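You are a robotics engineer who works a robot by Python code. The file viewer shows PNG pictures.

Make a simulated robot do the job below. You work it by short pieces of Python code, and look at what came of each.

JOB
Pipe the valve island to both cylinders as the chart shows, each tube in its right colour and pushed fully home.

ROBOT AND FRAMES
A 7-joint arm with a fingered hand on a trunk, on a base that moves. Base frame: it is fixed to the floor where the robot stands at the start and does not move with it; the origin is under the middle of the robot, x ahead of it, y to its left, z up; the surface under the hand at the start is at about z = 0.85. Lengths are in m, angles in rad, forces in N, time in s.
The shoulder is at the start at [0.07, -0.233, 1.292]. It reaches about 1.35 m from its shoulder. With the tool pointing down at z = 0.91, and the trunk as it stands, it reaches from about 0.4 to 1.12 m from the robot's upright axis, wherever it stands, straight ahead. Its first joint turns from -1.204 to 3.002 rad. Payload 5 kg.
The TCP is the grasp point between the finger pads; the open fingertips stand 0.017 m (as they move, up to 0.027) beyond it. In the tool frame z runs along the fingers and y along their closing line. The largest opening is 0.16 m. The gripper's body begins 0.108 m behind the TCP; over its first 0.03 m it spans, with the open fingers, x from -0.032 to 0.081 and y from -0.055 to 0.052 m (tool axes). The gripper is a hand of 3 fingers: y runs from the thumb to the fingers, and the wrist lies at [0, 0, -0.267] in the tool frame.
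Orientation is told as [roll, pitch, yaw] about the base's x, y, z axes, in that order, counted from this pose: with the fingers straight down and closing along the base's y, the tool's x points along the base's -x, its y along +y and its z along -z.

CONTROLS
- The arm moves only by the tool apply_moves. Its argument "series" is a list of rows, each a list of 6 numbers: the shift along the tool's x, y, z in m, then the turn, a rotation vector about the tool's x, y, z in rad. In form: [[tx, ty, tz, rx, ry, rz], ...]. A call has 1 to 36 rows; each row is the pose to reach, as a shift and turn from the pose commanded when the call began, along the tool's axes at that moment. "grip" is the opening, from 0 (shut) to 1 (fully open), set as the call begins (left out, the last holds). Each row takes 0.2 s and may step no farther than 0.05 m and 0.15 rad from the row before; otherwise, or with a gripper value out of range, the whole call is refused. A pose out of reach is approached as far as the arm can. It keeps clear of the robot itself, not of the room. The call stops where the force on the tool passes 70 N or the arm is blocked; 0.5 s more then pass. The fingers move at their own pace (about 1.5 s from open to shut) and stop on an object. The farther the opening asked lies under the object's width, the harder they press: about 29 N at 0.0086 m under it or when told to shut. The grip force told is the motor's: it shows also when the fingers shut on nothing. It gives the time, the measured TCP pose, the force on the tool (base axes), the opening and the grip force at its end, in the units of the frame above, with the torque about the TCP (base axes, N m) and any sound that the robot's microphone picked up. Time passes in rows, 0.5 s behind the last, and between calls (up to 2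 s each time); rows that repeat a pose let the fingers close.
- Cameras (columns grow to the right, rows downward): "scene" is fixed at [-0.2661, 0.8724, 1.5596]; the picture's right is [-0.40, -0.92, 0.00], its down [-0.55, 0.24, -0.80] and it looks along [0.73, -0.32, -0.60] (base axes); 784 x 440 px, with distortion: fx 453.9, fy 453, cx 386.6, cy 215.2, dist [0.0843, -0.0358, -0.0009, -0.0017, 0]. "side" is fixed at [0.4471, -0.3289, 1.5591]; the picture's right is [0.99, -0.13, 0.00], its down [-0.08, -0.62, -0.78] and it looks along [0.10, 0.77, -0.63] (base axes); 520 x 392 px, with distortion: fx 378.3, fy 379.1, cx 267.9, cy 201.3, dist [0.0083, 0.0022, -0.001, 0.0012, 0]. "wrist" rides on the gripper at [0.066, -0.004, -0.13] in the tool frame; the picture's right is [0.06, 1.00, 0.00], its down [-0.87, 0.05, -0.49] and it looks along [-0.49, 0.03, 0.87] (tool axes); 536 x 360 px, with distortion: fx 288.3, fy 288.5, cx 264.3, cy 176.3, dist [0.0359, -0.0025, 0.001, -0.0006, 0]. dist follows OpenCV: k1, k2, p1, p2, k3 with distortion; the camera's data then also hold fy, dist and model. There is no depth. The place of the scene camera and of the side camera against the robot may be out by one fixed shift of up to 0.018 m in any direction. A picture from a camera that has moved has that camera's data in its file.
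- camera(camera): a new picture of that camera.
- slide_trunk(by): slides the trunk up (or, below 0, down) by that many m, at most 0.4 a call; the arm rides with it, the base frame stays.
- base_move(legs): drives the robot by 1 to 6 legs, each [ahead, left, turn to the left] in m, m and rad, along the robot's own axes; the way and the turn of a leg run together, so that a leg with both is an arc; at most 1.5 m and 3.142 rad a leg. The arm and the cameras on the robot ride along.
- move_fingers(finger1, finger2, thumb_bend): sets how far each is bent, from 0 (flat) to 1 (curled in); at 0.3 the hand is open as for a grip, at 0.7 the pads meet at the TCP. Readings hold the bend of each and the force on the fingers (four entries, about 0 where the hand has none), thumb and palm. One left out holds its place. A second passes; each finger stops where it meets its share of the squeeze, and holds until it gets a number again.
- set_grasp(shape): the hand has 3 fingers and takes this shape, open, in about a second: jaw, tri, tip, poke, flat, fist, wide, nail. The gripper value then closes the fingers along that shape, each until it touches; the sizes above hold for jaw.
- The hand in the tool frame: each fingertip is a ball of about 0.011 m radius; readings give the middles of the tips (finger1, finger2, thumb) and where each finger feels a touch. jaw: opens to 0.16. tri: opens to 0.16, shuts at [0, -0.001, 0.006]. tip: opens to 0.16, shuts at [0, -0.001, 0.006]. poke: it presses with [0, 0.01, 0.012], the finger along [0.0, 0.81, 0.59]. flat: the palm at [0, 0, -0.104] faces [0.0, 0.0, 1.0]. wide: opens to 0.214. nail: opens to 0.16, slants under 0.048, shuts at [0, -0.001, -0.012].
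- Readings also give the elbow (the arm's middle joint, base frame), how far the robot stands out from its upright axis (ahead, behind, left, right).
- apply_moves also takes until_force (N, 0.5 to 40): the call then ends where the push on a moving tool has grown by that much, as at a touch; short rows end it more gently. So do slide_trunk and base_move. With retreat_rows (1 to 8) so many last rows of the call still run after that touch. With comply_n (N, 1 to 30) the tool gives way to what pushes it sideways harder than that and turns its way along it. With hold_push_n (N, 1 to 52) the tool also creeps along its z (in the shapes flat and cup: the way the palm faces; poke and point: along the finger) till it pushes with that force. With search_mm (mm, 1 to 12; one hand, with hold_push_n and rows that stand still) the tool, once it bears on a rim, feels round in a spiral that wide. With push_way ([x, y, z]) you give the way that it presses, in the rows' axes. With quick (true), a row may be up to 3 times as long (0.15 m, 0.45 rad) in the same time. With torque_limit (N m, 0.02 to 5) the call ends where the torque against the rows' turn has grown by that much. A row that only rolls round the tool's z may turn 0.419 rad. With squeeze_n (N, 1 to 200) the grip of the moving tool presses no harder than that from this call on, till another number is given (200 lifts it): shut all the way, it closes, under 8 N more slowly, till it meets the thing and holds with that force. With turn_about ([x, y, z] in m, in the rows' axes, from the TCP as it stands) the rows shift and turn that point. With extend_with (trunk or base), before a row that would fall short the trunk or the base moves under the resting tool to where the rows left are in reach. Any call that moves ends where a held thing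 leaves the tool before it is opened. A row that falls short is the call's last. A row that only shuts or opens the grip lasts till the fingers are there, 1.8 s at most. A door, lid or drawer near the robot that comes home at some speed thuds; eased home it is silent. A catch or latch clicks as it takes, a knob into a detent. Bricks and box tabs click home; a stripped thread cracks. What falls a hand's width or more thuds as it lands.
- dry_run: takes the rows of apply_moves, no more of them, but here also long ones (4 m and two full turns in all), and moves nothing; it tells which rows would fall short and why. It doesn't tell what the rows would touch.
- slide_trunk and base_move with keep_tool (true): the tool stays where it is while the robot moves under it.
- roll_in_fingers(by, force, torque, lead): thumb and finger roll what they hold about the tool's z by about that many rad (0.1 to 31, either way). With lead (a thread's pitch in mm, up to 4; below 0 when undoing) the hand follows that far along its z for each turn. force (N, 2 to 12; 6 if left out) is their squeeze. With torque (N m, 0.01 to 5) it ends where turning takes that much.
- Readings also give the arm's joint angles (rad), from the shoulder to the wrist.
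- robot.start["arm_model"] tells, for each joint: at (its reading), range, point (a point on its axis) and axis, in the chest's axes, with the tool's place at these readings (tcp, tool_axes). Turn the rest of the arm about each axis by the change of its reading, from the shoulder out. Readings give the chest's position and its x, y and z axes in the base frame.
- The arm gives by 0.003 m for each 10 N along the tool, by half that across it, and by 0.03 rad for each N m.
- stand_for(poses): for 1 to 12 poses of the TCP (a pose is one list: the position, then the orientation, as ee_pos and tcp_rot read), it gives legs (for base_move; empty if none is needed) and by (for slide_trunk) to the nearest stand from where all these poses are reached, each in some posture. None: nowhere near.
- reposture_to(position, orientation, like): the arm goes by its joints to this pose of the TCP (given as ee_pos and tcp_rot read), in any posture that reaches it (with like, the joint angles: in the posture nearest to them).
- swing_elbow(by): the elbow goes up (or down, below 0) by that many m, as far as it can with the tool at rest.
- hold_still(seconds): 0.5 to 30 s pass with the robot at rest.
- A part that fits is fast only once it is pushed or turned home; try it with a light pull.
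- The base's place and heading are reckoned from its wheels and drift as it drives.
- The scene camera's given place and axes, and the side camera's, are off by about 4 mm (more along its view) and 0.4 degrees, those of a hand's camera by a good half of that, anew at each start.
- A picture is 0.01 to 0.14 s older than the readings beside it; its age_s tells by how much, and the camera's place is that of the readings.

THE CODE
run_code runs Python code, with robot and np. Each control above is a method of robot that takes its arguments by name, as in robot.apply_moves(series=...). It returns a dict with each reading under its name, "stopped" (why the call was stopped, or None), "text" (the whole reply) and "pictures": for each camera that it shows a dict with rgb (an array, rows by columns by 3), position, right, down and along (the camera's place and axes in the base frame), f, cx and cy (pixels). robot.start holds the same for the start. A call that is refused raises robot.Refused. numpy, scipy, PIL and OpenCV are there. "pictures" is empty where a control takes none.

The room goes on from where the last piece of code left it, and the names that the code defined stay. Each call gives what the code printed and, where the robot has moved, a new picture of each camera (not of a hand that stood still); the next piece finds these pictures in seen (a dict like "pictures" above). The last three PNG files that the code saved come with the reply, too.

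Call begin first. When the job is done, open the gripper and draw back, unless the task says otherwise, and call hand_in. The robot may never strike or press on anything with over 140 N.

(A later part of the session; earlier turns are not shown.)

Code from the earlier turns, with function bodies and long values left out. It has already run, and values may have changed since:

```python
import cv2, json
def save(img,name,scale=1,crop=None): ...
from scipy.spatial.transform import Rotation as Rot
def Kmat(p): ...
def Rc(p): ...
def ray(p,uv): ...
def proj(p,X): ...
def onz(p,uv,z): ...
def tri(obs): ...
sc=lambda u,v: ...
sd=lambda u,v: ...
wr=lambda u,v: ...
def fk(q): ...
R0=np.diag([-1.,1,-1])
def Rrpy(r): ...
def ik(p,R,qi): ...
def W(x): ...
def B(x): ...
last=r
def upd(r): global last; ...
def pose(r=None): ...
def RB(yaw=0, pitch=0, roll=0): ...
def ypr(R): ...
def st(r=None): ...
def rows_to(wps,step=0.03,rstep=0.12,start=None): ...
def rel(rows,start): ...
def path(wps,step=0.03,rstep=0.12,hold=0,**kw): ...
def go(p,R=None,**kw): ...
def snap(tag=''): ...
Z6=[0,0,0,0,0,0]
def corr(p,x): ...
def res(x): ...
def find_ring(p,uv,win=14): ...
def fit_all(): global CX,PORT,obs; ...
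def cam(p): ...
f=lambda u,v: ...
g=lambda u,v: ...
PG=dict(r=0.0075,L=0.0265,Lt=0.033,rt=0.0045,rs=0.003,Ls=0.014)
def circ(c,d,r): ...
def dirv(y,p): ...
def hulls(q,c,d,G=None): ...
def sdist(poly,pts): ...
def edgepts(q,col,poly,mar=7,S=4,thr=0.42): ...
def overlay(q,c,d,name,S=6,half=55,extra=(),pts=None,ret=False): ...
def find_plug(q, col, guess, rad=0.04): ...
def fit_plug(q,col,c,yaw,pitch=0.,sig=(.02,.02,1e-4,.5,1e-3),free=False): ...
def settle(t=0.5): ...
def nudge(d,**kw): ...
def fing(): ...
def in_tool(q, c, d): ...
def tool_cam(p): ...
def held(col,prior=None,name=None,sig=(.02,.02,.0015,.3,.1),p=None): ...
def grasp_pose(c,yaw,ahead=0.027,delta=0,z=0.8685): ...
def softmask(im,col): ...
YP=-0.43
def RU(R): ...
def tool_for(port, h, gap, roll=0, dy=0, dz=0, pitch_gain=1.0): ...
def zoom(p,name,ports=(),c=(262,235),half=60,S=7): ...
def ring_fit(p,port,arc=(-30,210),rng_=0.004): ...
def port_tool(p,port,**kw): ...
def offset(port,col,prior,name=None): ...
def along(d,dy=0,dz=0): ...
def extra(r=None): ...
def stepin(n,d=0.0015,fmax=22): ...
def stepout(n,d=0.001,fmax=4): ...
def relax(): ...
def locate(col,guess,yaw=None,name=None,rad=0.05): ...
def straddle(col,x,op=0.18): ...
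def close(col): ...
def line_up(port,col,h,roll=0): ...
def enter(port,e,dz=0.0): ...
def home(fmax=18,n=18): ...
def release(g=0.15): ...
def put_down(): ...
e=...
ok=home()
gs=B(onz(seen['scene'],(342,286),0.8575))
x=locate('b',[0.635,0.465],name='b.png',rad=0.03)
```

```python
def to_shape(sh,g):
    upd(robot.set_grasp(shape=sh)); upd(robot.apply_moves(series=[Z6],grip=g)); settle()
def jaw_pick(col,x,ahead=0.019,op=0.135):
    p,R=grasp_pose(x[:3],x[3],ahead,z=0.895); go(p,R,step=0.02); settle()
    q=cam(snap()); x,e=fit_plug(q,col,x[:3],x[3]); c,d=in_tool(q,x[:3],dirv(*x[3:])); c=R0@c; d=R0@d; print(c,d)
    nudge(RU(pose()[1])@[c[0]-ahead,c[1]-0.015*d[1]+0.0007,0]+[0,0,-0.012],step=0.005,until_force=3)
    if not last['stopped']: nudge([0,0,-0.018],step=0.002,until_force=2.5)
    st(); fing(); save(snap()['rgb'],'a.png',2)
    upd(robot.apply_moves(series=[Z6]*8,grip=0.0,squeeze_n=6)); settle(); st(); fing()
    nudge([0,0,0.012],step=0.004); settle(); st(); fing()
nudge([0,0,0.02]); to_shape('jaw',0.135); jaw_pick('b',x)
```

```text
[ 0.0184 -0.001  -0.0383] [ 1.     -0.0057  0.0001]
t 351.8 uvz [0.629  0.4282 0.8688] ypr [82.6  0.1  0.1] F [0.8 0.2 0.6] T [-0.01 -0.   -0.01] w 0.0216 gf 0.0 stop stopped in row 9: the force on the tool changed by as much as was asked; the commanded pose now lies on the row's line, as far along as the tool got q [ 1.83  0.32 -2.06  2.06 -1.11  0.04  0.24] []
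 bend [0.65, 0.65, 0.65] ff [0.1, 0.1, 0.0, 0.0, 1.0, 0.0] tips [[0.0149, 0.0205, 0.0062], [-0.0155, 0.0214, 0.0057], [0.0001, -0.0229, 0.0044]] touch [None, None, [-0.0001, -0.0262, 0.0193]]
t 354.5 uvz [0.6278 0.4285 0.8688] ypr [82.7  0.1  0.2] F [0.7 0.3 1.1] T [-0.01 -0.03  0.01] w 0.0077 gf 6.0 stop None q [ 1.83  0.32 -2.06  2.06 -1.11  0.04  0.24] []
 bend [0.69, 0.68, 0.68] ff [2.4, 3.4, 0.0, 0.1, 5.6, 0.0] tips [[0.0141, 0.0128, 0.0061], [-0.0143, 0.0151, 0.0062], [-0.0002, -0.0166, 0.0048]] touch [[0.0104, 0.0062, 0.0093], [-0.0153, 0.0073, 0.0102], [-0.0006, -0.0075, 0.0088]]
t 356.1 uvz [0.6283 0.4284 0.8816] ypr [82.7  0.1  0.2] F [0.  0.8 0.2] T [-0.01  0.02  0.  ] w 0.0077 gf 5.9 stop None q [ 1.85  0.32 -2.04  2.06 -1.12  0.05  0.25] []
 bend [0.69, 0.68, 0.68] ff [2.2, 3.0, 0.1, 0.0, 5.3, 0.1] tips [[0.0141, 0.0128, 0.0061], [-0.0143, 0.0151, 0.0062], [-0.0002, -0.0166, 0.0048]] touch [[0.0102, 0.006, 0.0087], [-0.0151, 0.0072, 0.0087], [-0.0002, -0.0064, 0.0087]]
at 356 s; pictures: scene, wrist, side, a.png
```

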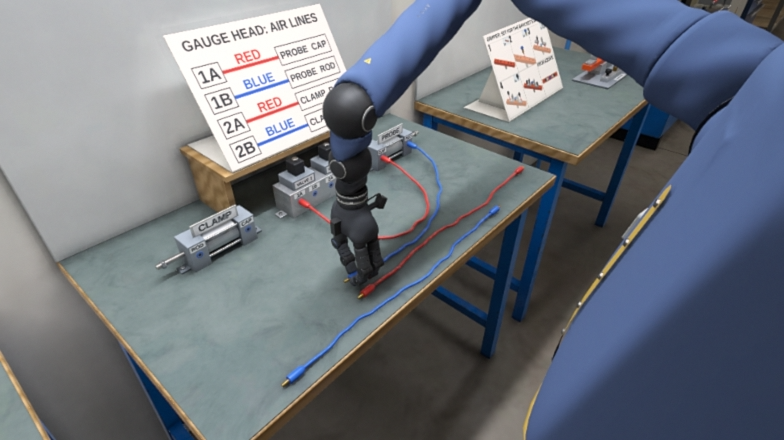

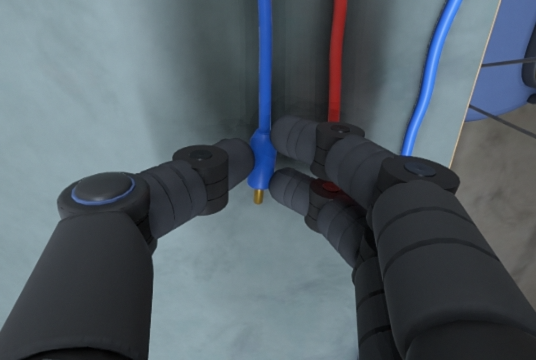

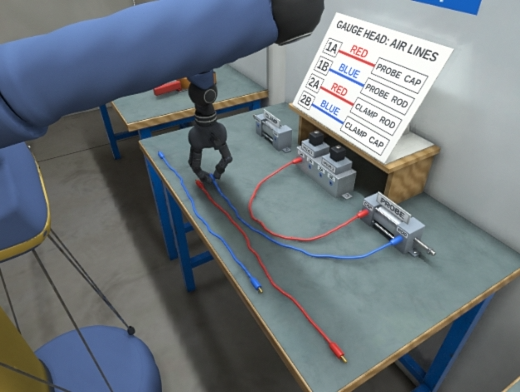

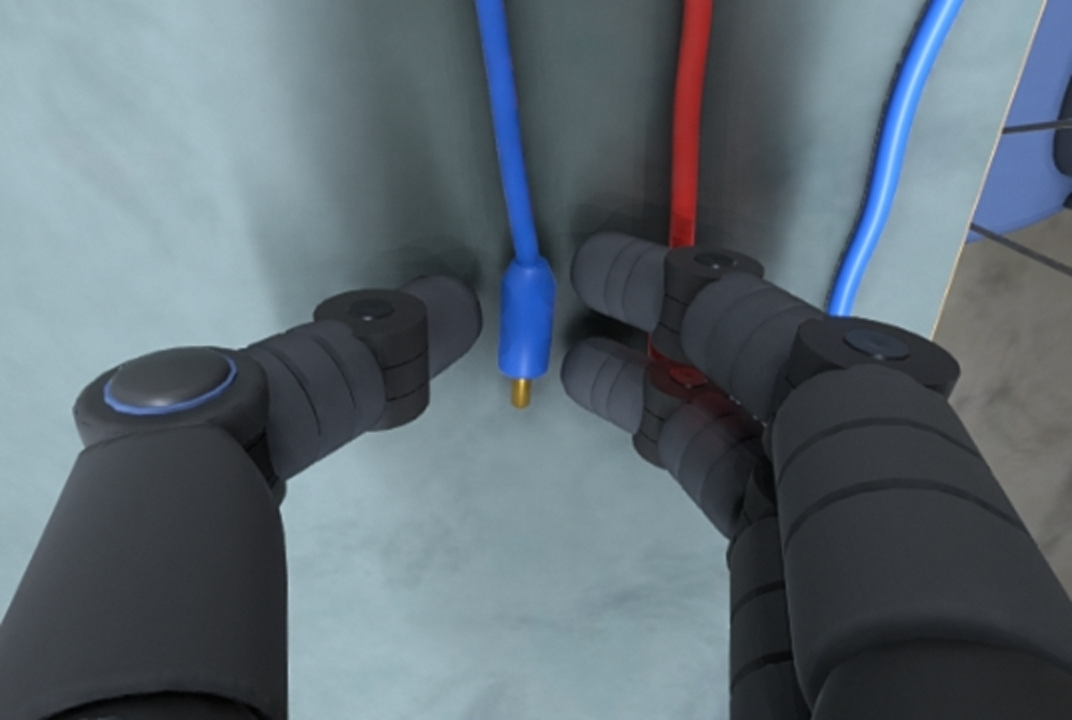

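```python
path([([0.635,0.425,0.94],RB(83)),([0.71,0.465,0.93],RB(88)),([0.71,0.47,0.878],RB(88))],step=0.012); settle(); st(); fing()
put_down(); nudge([-0.02,0,0.03]); settle()
x=locate('b',[0.70,0.49],name='b.png',rad=0.08)
```

```text
t 360.6 uvz [0.709  0.4693 0.8783] ypr [87.8 -0.  -0.3] F [0.5 0.4 0. ] T [-0.01  0.02  0.  ] w 0.006 gf 4.1 stop None q [ 1.83  0.24 -2.06  1.85 -1.1   0.13  0.04] []
 bend [0.69, 0.68, 0.69] ff [1.9, 1.8, 0.0, 0.1, 3.6, 0.0] tips [[0.0141, 0.0128, 0.0061], [-0.0157, 0.015, 0.0082], [-0.0002, -0.0166, 0.0048]] touch [[0.011, 0.0047, 0.0095], [-0.0148, 0.0057, 0.0092], [-0.0004, -0.0068, 0.0094]]
t 362.3 uvz [0.7106 0.4707 0.8688] ypr [87.7 -0.  -0.3] F [-0.9  0.7  0.5] T [ 0.   -0.01 -0.01] w 0.0071 gf 5.2 stop stopped in row 6: the force on the tool changed by as much as was asked; the commanded pose now lies on the row's line, as far along as the tool got q [ 1.82  0.23 -2.06  1.84 -1.1   0.12  0.04] []
t 365.9 uvz [0.71   0.4707 0.9091] ypr [87.7 -0.  -0.3] F [-1.1 -0.4 -0.3] T [-0.02 -0.    0.01] w 0.0278 gf 0.0 stop None q [ 1.87  0.25 -2.02  1.86 -1.13  0.16  0.05] []
 plug [0.7116 0.4884 0.8575] 83.7
at 367 s; pictures: scene, wrist, side, b.png
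```

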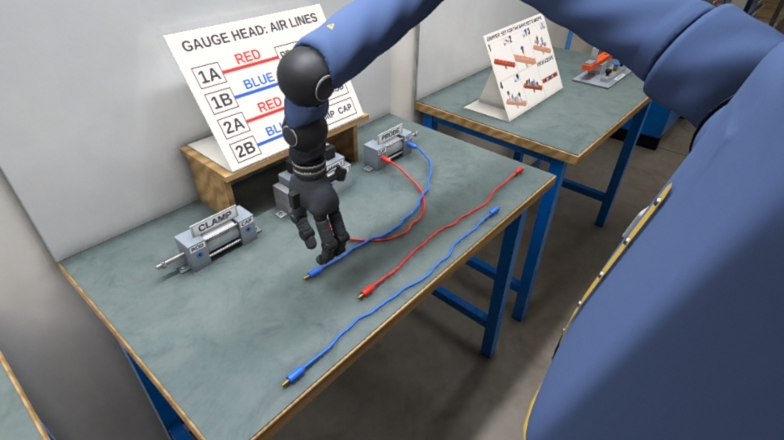

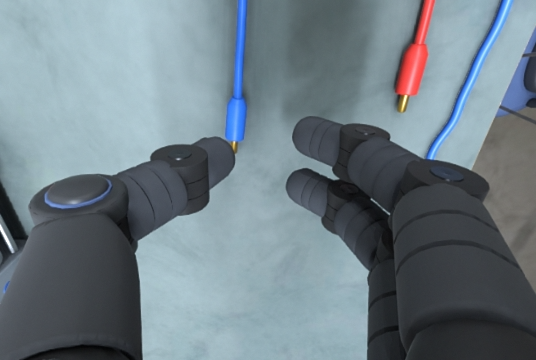

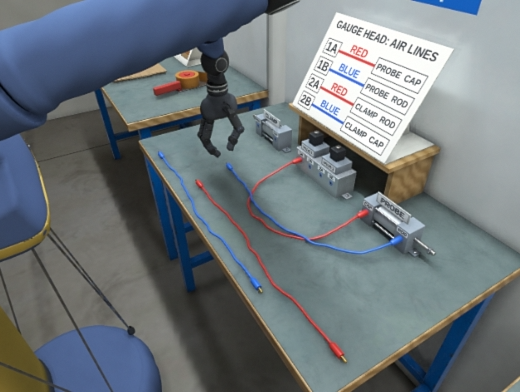

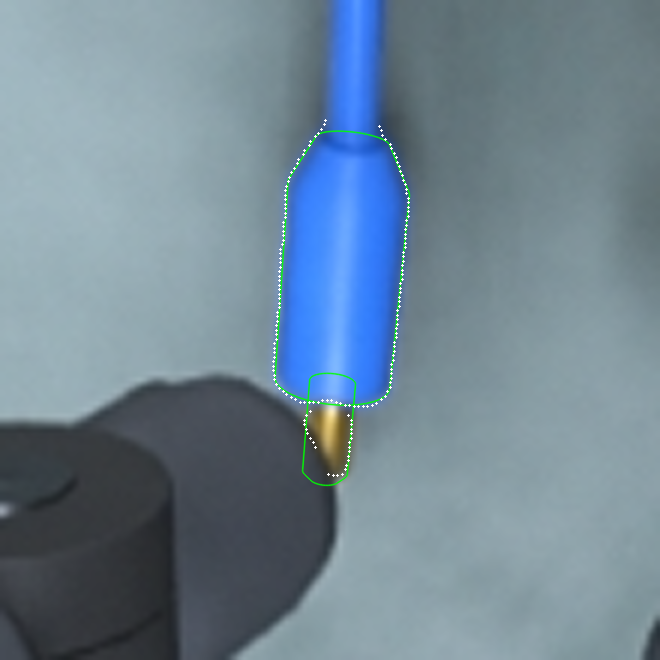

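```python
to_shape('nail',0.18); x=straddle('b',x); h=close('b')
```

```text
plug [0.7128 0.4881 0.8575] 83.6
 in tool [ 27.6  -0.2 -11.1] -0.1
t 376.9 uvz [0.7085 0.4626 0.8486] ypr [83.8 -0.2 -0.1] F [-0.4 -0.5  1.4] T [0.   0.01 0.03] w 0.0289 gf 0.0 stop stopped in row 7: the force on the tool changed by as much as was asked; the commanded pose now lies on the row's line, as far along as the tool got q [ 1.79  0.24 -2.06  1.83 -1.1   0.09  0.1 ] []
 bend [0.68, 0.68, 0.53] ff [0.1, 0.7, 0.0, 0.0, 0.0, 0.0] tips [[0.0148, 0.0255, -0.0119], [-0.0147, 0.0254, -0.0118], [0.0001, -0.0255, -0.0128]] touch [None, [-0.0176, 0.0178, -0.0003], None]
t 380.4 uvz [0.7069 0.4626 0.8479] ypr [83.8 -0.2 -0.1] F [-0.2 -0.5  1.3] T [-0.04  0.02 -0.02] w 0.0051 gf 7.8 stop None q [ 1.79  0.24 -2.06  1.83 -1.1   0.09  0.1 ] []
 bend [0.76, 0.73, 0.58] ff [2.0, 3.3, 0.0, 0.0, 7.1, 0.1] tips [[0.0151, 0.0074, -0.0115], [-0.0148, 0.0153, -0.012], [-0.0002, -0.0176, -0.0133]] touch [[0.0117, 0.0053, -0.0053], [-0.0164, 0.0058, -0.0107], [0.0009, -0.0086, -0.0112]]
 z 0.009600000000000053
 held face [26.2 -0.4  8.5] yaw,pitch [ 4.4 -0. ] tip [40.2  0.6  8.5]
t 383.7 uvz [0.7075 0.4634 0.8596] ypr [83.7 -0.2 -0.1] F [ 0.2  0.4 -0.2] T [ 0.02 -0.01 -0.04] w 0.0032 gf 17.7 stop None q [ 1.8   0.25 -2.05  1.84 -1.11  0.1   0.1 ] []
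 bend [0.76, 0.73, 0.59] ff [2.2, 7.7, 0.0, 0.1, 15.3, 0.0] tips [[0.0154, 0.0054, -0.0126], [-0.0152, 0.0135, -0.012], [-0.0005, -0.0154, -0.0139]] touch [[0.007, 0.0024, -0.0106], [-0.0153, 0.0063, -0.0124], [0.0008, -0.0077, -0.011]]
 held face [26.  -1.1  8.5] yaw,pitch [ 1.1 -0.8] tip [40.  -0.9  8.3]
at 384 s; pictures: scene, wrist, side, a.png, b.png
```

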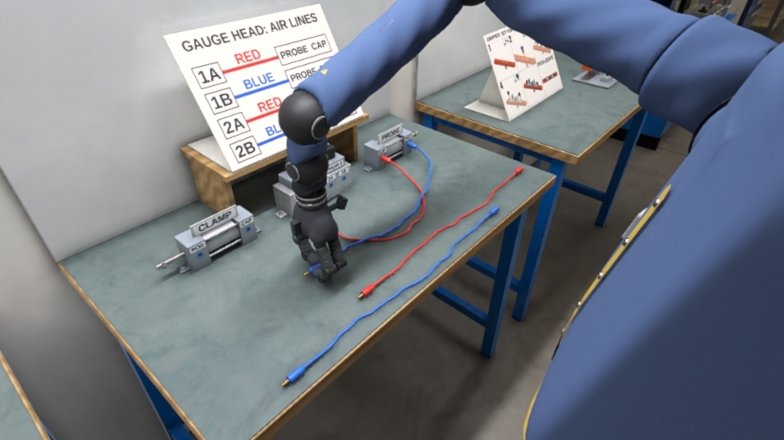

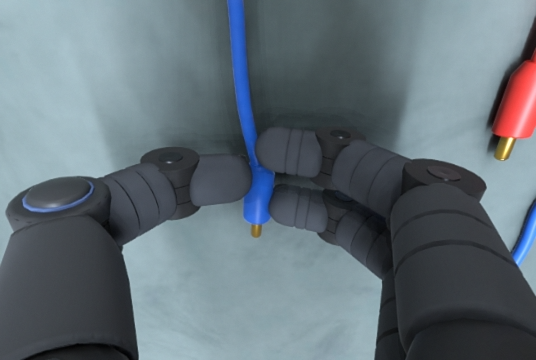

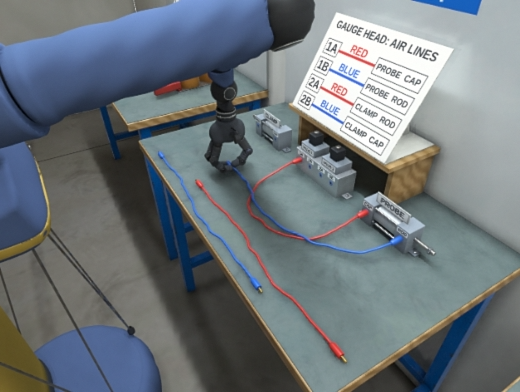

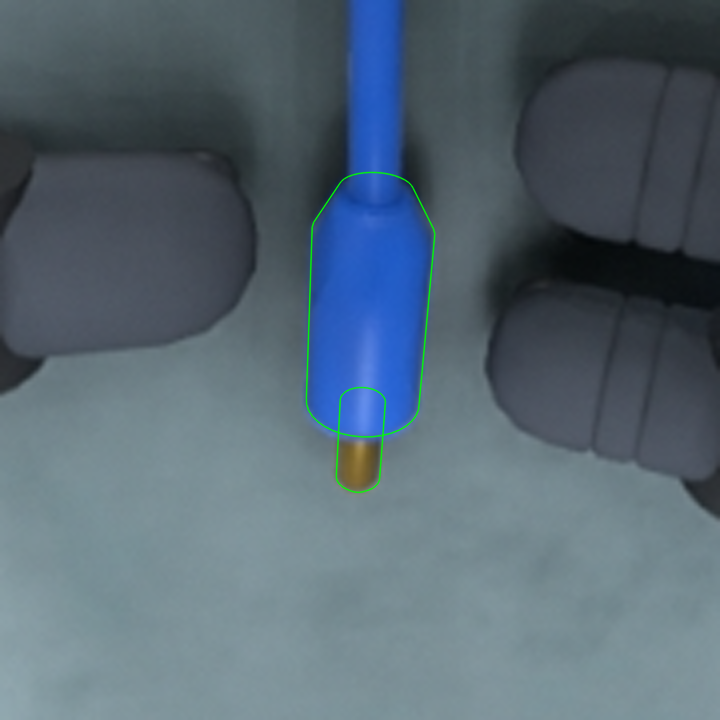

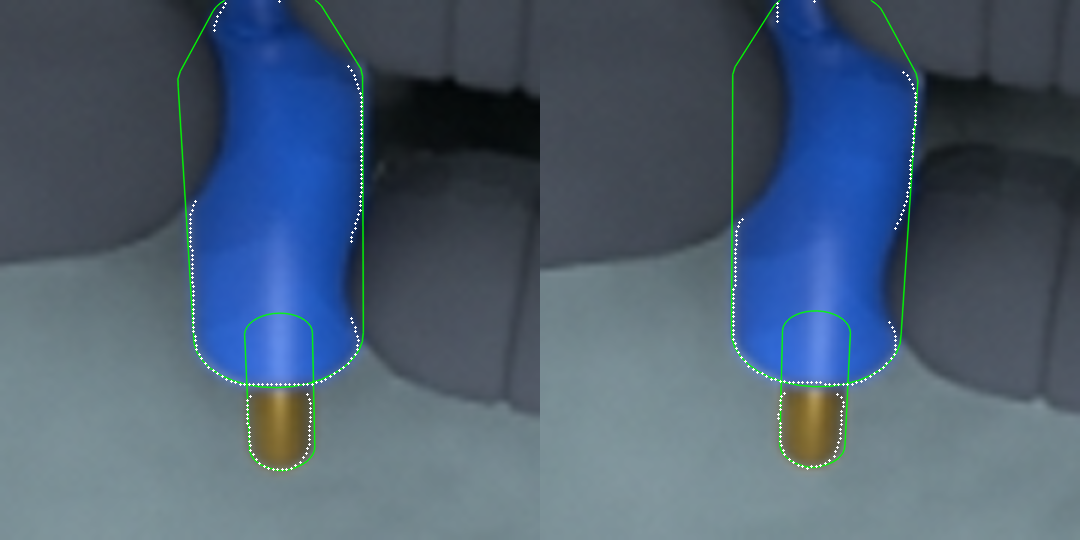

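```python
def offset(port,col,h,name=None):
    p=snap(); q=tool_cam(p); im=overlay(q,h[:3],dirv(*h[3:]),'',ret=True,half=45)
    X,uv,score=port_tool(p,port); tip=h[:3]+dirv(*h[3:])*PG['Ls']
    e=Rot.from_euler('z',-YP,degrees=True).apply(RU(pose()[1])@(X-tip))
    print(' port - tip (mm)',np.round(e*1000,1),'ring',np.round(uv,1),round(score))
    z=zoom(p,None,half=45,S=6,c=(int(uv[0]),int(uv[1])-18)); t=(uv-[int(uv[0])-45,int(uv[1])-63]+.5)*6-.5; cv2.drawMarker(z,(int(t[0]),int(t[1])),(0,255,0),cv2.MARKER_CROSS,10,1)
    if name: save(np.hstack([im,z]),name)
    return e,h
def line_up(port,col,h,roll=0):
    hh=h.copy(); hh[4]=0; hh[2]=0.0085
    hh,_=held(col,prior=hh,sig=(.02,.02,1e-4,.3,.001),name='b.png')
    p,R=tool_for(port,hh,0.018,roll); go(p,R,step=0.008,until_force=6); settle(); st()
    e,hh=offset(port,col,hh)
    nudge(along(e[0]-0.008,e[1],e[2]),step=0.004,until_force=4); settle(); st(); fing()
    e,hh=offset(port,col,hh,'a.png')
    return e,hh
hh=h.copy(); hh[4]=0
p,R=tool_for('1B',hh,0.05,roll=20); print(p,ypr(R))
path([([0.71,0.455,0.93],RB(80)),([0.76,0.35,0.95],RB(30)),(p+[-0.01,0,0.04],R),(p,R)],step=0.015); settle(); st(); fing()
e,hh=line_up('1B','b',hh,roll=20)
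```

```text
[0.8172 0.3034 0.8827] [-1.4831 -0.3833 19.9965]
t 389.2 uvz [0.8166 0.3016 0.8806] ypr [-1.5 -0.5 20.6] F [ 0.2  0.5 -0.1] T [ 0.   -0.01 -0.04] w 0.0031 gf 17.9 stop None q [ 1.65  0.69 -1.87  1.72 -1.    0.2   1.08] []
 bend [0.76, 0.73, 0.59] ff [2.0, 7.6, 0.0, 0.0, 15.0, 0.0] tips [[0.0154, 0.0054, -0.0126], [-0.0152, 0.0135, -0.012], [-0.0005, -0.0154, -0.0139]] touch [[0.0072, 0.004, -0.0113], [-0.015, 0.0062, -0.0104], [-0.0008, -0.0088, -0.0117]]
 held face [25.2 -1.5  8.5] yaw,pitch [0.2 0. ] tip [39.2 -1.4  8.5]
t 391.6 uvz [0.8488 0.3026 0.8815] ypr [-0.6 -0.  19.9] F [ 0.3  0.2 -0.8] T [-0.03 -0.01  0.02] w 0.0031 gf 18.2 stop None q [ 1.65  0.65 -1.87  1.63 -1.02  0.23  1.02] []
 port - tip (mm) [18.1  0.1  0.3] ring [253.9 258.3] 72
t 393.0 uvz [0.8617 0.3017 0.882 ] ypr [-0.6 -0.  19.9] F [-0.4 -0.  -0.6] T [ 0.01 -0.    0.06] w 0.0031 gf 18.6 stop None q [ 1.65  0.64 -1.87  1.6  -1.02  0.24  1.01] []
 bend [0.76, 0.73, 0.59] ff [2.1, 7.6, 0.1, 0.0, 14.9, 0.1] tips [[0.0154, 0.0054, -0.0126], [-0.0152, 0.0135, -0.012], [-0.0005, -0.0154, -0.0139]] touch [[0.0071, 0.0033, -0.011], [-0.0145, 0.0062, -0.0109], [0.0, -0.008, -0.0118]]
 port - tip (mm) [7.7 0.6 0.1] ring [255.4 244.4] 56
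at 393 s; pictures: scene, wrist, side, b.png, a.png
```

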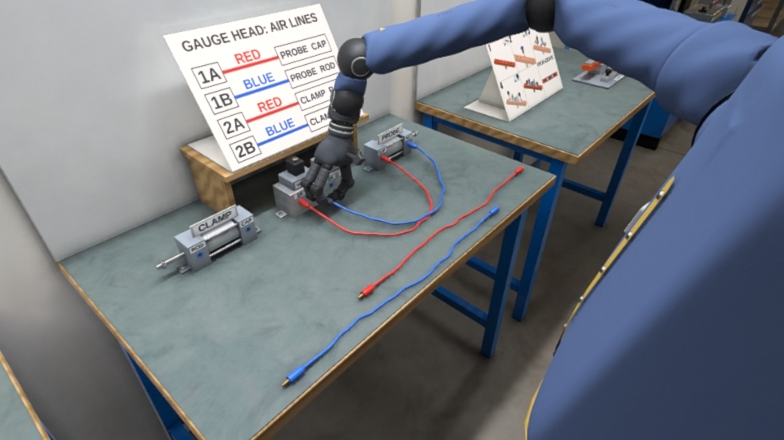

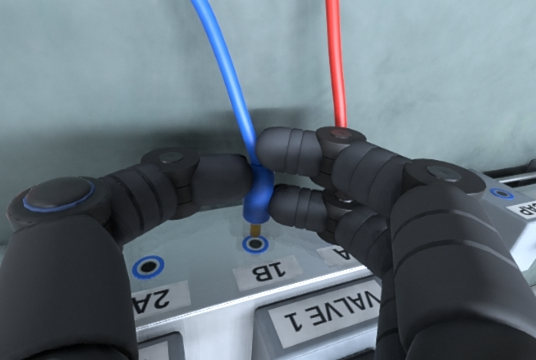

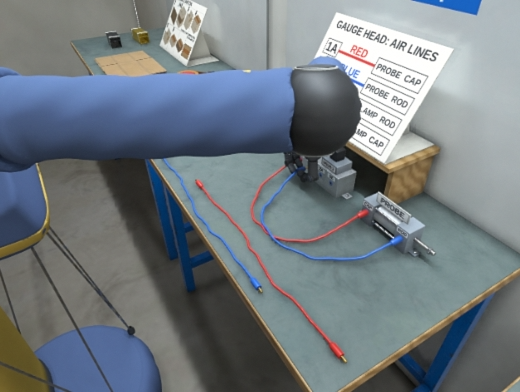

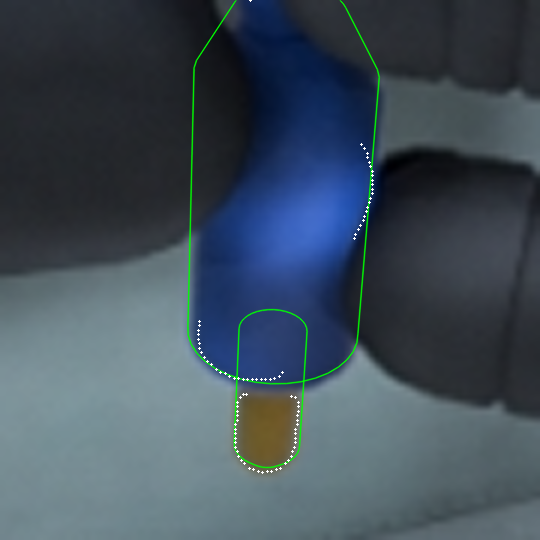

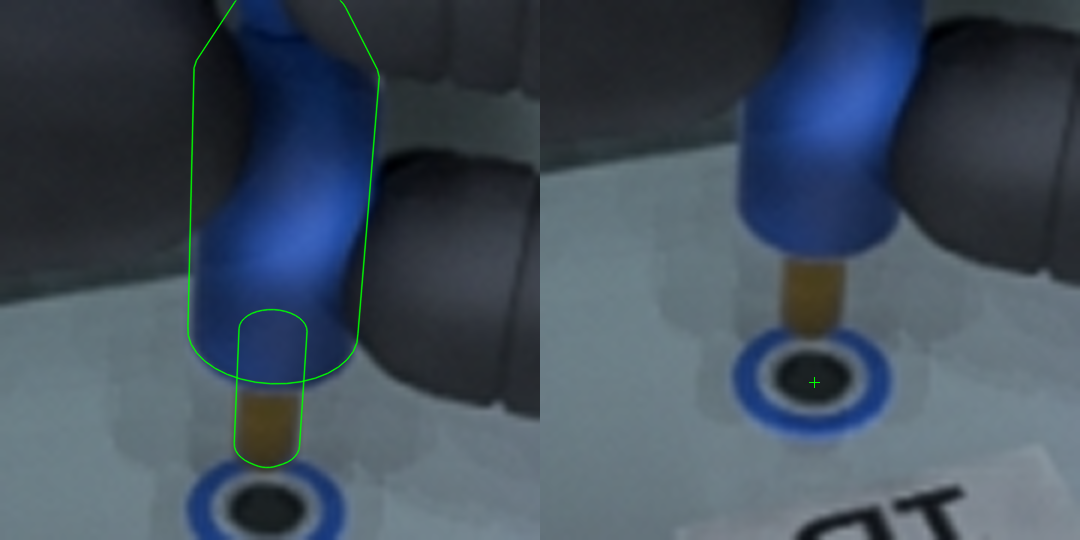

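```python
e[1]=0.0004; enter('1B',e,0.0);
```

```text
t 396.6 uvz [0.8712 0.3051 0.8831] ypr [-0.6 -0.  19.9] F [-4.2 -0.8  0. ] T [ 0.04 -0.03 -0.05] w 0.003 gf 18.2 stop None q [ 1.65  0.62 -1.87  1.57 -1.02  0.26  1.  ] []
 depth about 1.7 mm
at 397 s; pictures: scene, wrist, side, a.png
```

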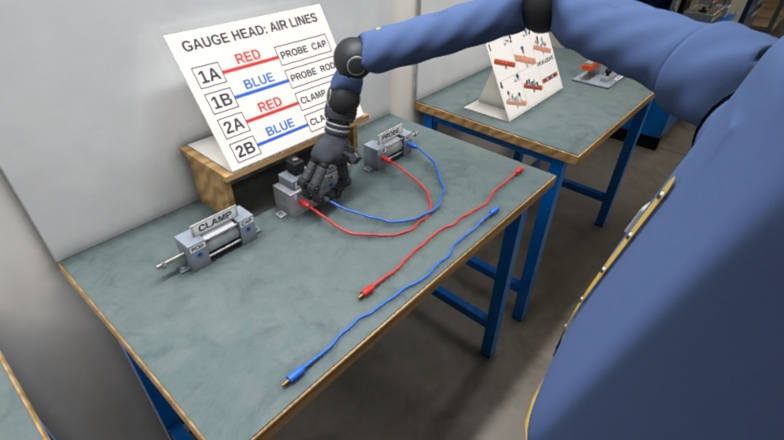

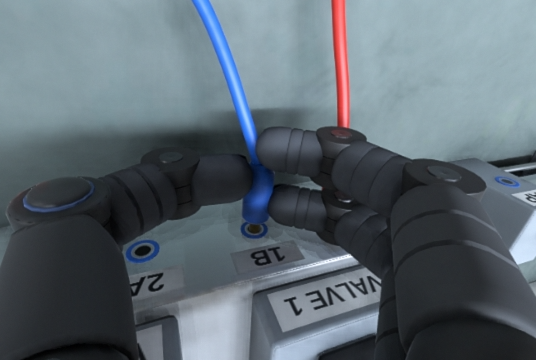

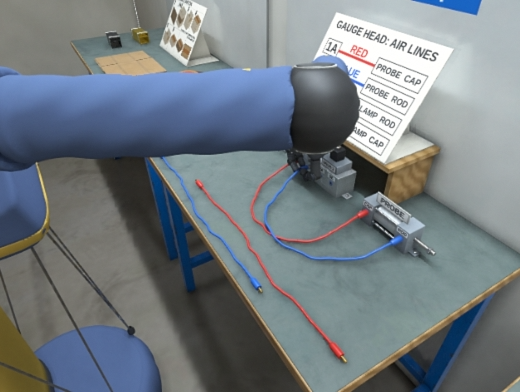

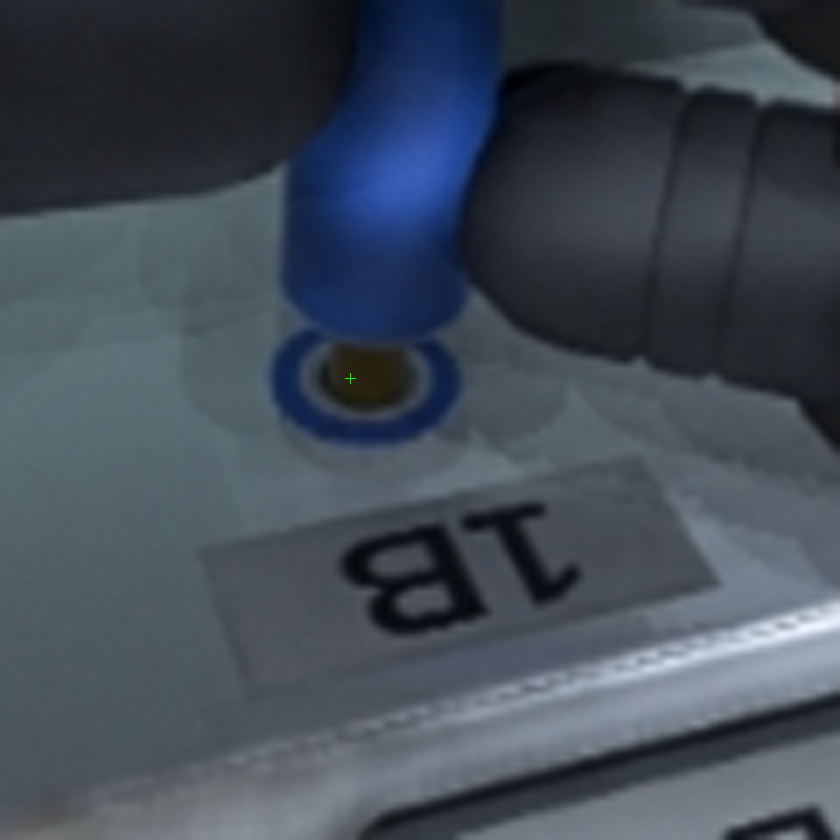

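```python
ok=home(); print(ok)
```

```text
[0.873  0.3044 0.8816] [-3.7 -0.3  0.4] [2.2, 7.8, 0.0, 0.0, 16.3, 0.0] 
[0.8737 0.3043 0.8823] [-3.5 -0.4  0.3] [2.3, 8.1, 0.0, 0.0, 15.9, 0.0] 
[0.8764 0.3047 0.882 ] [-5.8 -0.9  0.8] [2.3, 7.2, 0.1, 0.0, 16.7, 0.1] 
[0.8768 0.3048 0.882 ] [-9.2 -0.9  0.8] [2.9, 7.6, 0.1, 0.1, 16.8, 0.1] 
[0.8773 0.3048 0.8818] [-10.5  -1.5   1.3] [3.2, 8.0, 0.0, 0.0, 16.8, 0.1] 
[0.8782 0.3052 0.8815] [-13.   -1.5   1.4] [3.5, 7.9, 0.1, 0.1, 17.8, 0.1] 
[0.88   0.3052 0.8814] [-10.8  -2.2   1. ] [3.0, 9.5, 0.0, 0.0, 17.8, 0.1] snap
[0.8803 0.3053 0.8815] [-12.9  -2.4   0.4] [2.8, 10.5, 0.0, 0.0, 17.7, 0.1] 
[0.8819 0.3034 0.8823] [-13.9  -1.8   0.5] [2.8, 12.4, 0.0, 0.1, 17.2, 0.0] 
[0.8822 0.3032 0.8821] [-19.2  -1.7   2.2] [3.3, 14.8, 0.0, 0.0, 17.2, 0.1] 
[0.8819 0.303  0.8821] [-10.   -0.3   1.7] 
[0.8818 0.3031 0.8822] [-7.3 -0.9  1.5] 
[0.8817 0.303  0.8822] [-3.3 -0.6  1.4] 
[0.8816 0.3031 0.8823] [-2.1 -1.3  0.7] 
[0.8814 0.303  0.8823] [ 1.9 -0.6  0.5] 
[0.8794 0.3042 0.8839] [ 6.9  0.1 -0.8] 
True
at 409 s; pictures: scene, wrist, side, a.png
```

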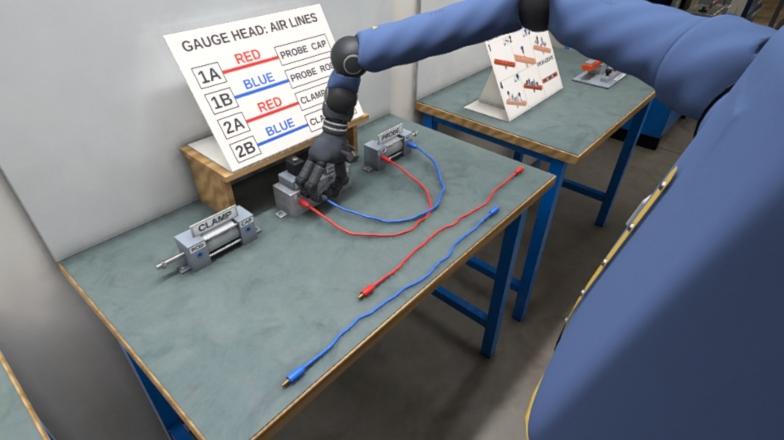

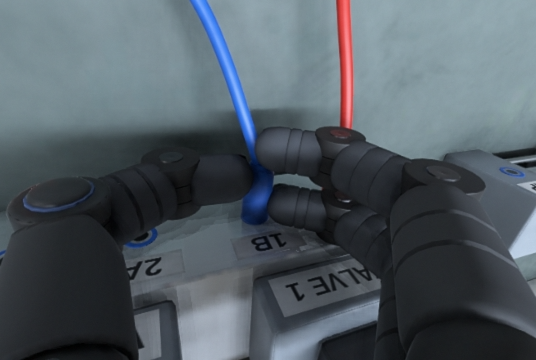

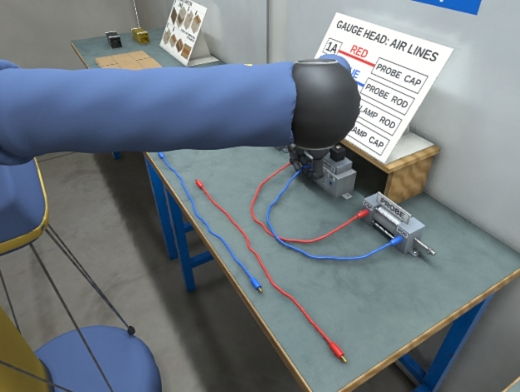

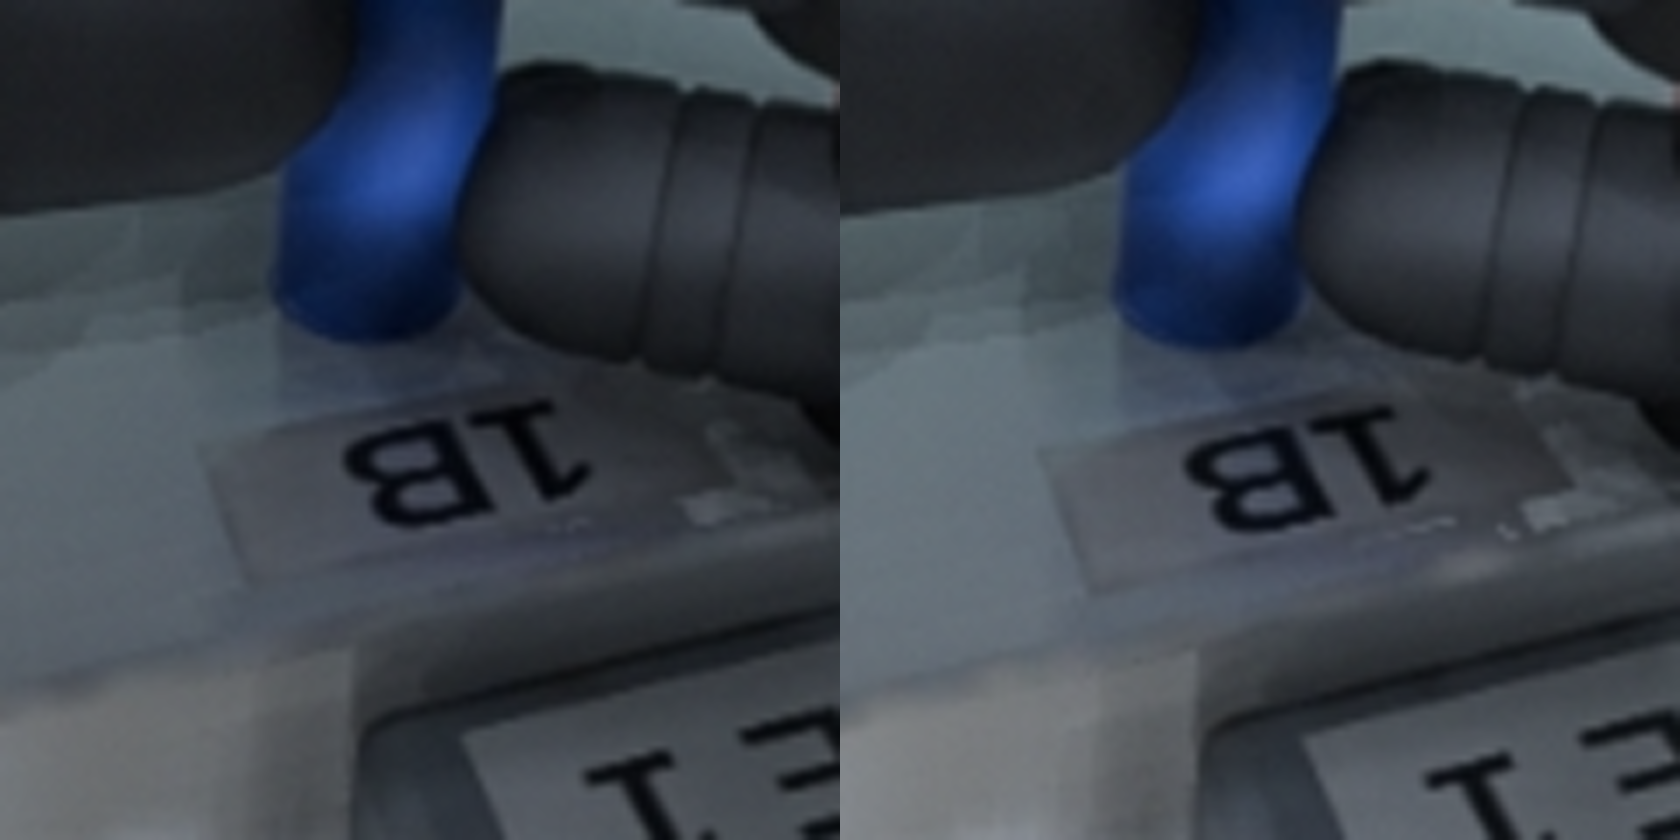

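```python
release()
path([([0.70,0.05,1.0],RB(-40)),([0.60,-0.19,0.93],RB(-80))],grip=0.18); settle(); st()
x=locate('r',[0.60,-0.235],name='b.png',rad=0.04)
```

```text
t 411.7 uvz [0.8796 0.3036 0.883 ] ypr [-0.6  0.2 20. ] F [-1.3  0.6  0.5] T [-0.03 -0.09  0.05] w 0.0253 gf 0.0 stop None q [ 1.63  0.61 -1.87  1.53 -1.02  0.26  0.97] []
   {'mean force': [-0.89, -0.41, 0.45]}
t 414.0 uvz [0.8658 0.2934 0.9145] ypr [-0.6 -0.  19.9] F [-0.2 -0.5  0. ] T [ 0.01 -0.   -0.01] w 0.0242 gf 0.1 stop None q [ 1.66  0.65 -1.85  1.59 -1.06  0.26  0.99] []
t 420.4 uvz [ 0.5982 -0.19    0.9305] ypr [-79.9   0.1  -0.1] F [-0.7 -0.6 -0.1] T [0.02 0.   0.  ] w 0.0272 gf 0.0 stop None q [ 2.    1.4  -2.14  1.94 -1.42  0.    1.92] []
 plug [ 0.5927 -0.2294  0.8575] -89.9
at 420 s; pictures: scene, wrist, side, a.png, b.png
```

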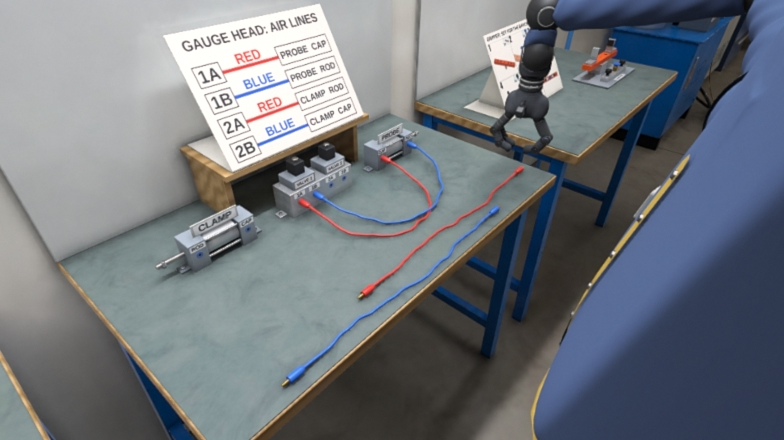

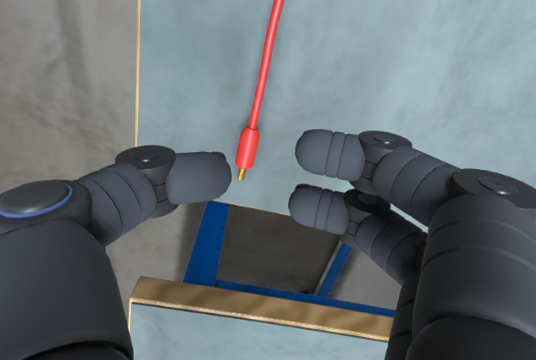

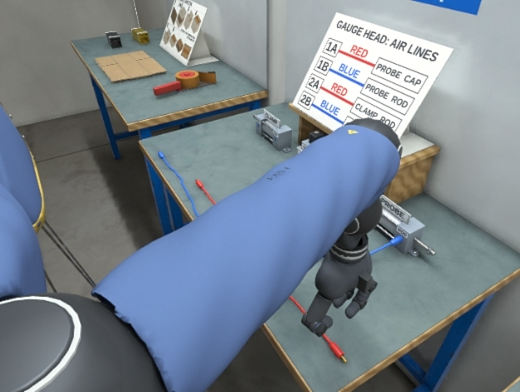

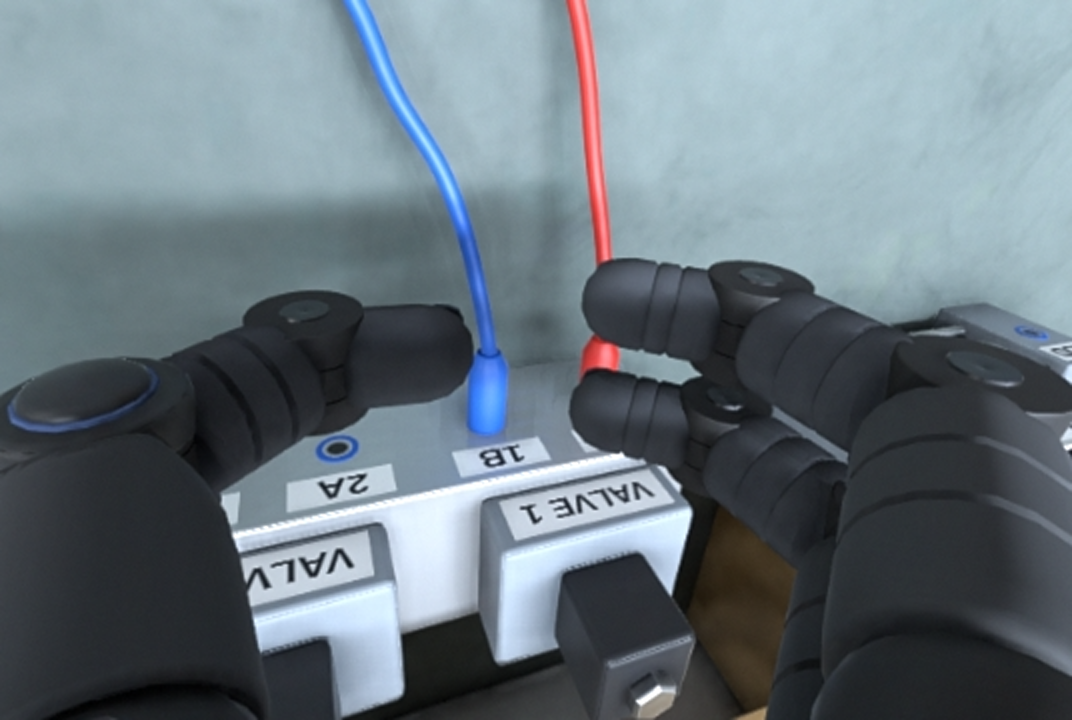

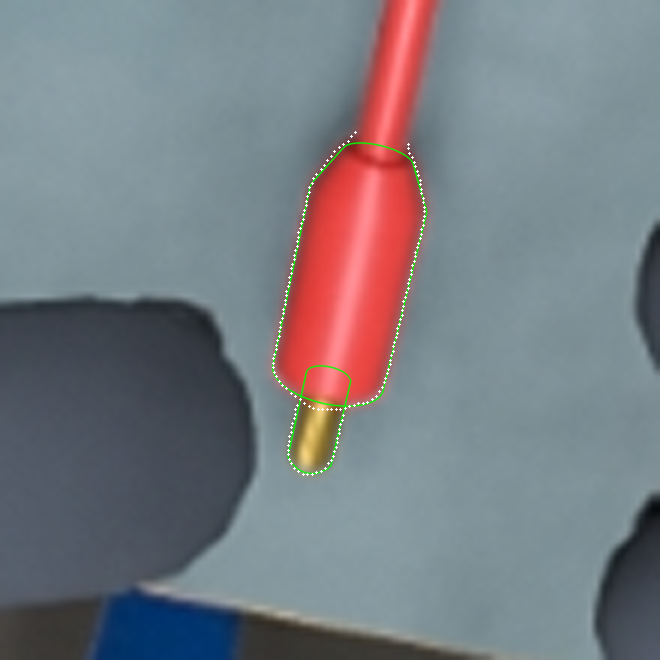

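```python
x=straddle('r',x); h=close('r')
if last['finger forces'][0]>1 and abs(h[3])<0.08:
    path([([0.61,-0.19,0.95],RB(-85)),([0.72,-0.05,1.03],RB(-55)),([0.78,0.10,1.02],RB(-30))],step=0.015); settle(); st(); fing()
```

```text
plug [ 0.5936 -0.2301  0.8575] -89.9
 in tool [ 27.8  -3.8 -11.1] -0.0
t 427.2 uvz [ 0.5916 -0.205   0.8476] ypr [-90.   -0.2   0.3] F [-0.4 -0.   1. ] T [0.01 0.   0.  ] w 0.0285 gf 0.1 stop stopped in row 7: the force on the tool changed by as much as was asked; the commanded pose now lies on the row's line, as far along as the tool got q [ 1.86  1.4  -2.16  1.89 -1.26 -0.06  2.03] []
 bend [0.68, 0.68, 0.53] ff [0.1, 0.0, 0.1, 0.0, 0.1, 0.1] tips [[0.0146, 0.0247, -0.0119], [-0.0151, 0.0248, -0.0112], [-0.0002, -0.0257, -0.0131]] touch None
t 430.3 uvz [ 0.5906 -0.2034  0.8481] ypr [-90.   -0.2   0.3] F [-0.2  0.3  1.8] T [ 0.01 -0.04  0.01] w 0.0071 gf 7.7 stop None q [ 1.86  1.4  -2.16  1.89 -1.26 -0.06  2.03] []
 bend [0.75, 0.73, 0.57] ff [2.9, 2.7, 0.1, 0.1, 7.2, 0.0] tips [[0.0149, 0.0076, -0.0118], [-0.0146, 0.0152, -0.0121], [-0.0002, -0.0187, -0.0147]] touch [[0.0123, 0.0051, -0.0052], [-0.0158, 0.0063, -0.0115], [0.0012, -0.0094, -0.0124]]
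 z 0.009400000000000075
 held face [26.4  0.3  8.5] yaw,pitch [ 4.4 -0. ] tip [40.3  1.4  8.5]
t 435.6 uvz [ 0.5912 -0.203   0.8568] ypr [-90.   -0.1   0.3] F [-0.5  1.2  0.1] T [0.03 0.01 0.01] w 0.0036 gf 18.5 stop None q [ 1.87  1.41 -2.14  1.9  -1.28 -0.05  2.04] []
 bend [0.75, 0.73, 0.59] ff [2.6, 8.2, 0.0, 0.0, 16.6, 0.0] tips [[0.0144, 0.006, -0.0105], [-0.0155, 0.0143, -0.0126], [-0.0001, -0.0158, -0.014]] touch [[0.0076, 0.0039, -0.0108], [-0.0146, 0.0064, -0.0111], [0.0004, -0.0082, -0.0119]]
 held face [26.2 -0.5  8.5] yaw,pitch [-0.1 -0.3] tip [40.2 -0.5  8.4]
t 443.5 uvz [0.7802 0.0982 1.0217] ypr [-30.3  -0.3   0. ] F [-0.4 -0.1 -0.2] T [-0.03 -0.01 -0.02] w 0.0036 gf 18.2 stop None q [ 2.02  0.79 -2.11  1.82 -1.29  0.24  1.5 ] []
 bend [0.75, 0.73, 0.59] ff [2.5, 8.2, 0.0, 0.0, 16.6, 0.0] tips [[0.0144, 0.006, -0.0105], [-0.0155, 0.0143, -0.0126], [-0.0001, -0.0158, -0.014]] touch [[0.0072, 0.004, -0.0097], [-0.0144, 0.0072, -0.0108], [-0.0001, -0.0075, -0.0117]]
at 443 s; pictures: scene, wrist, side, a.png, b.png
```

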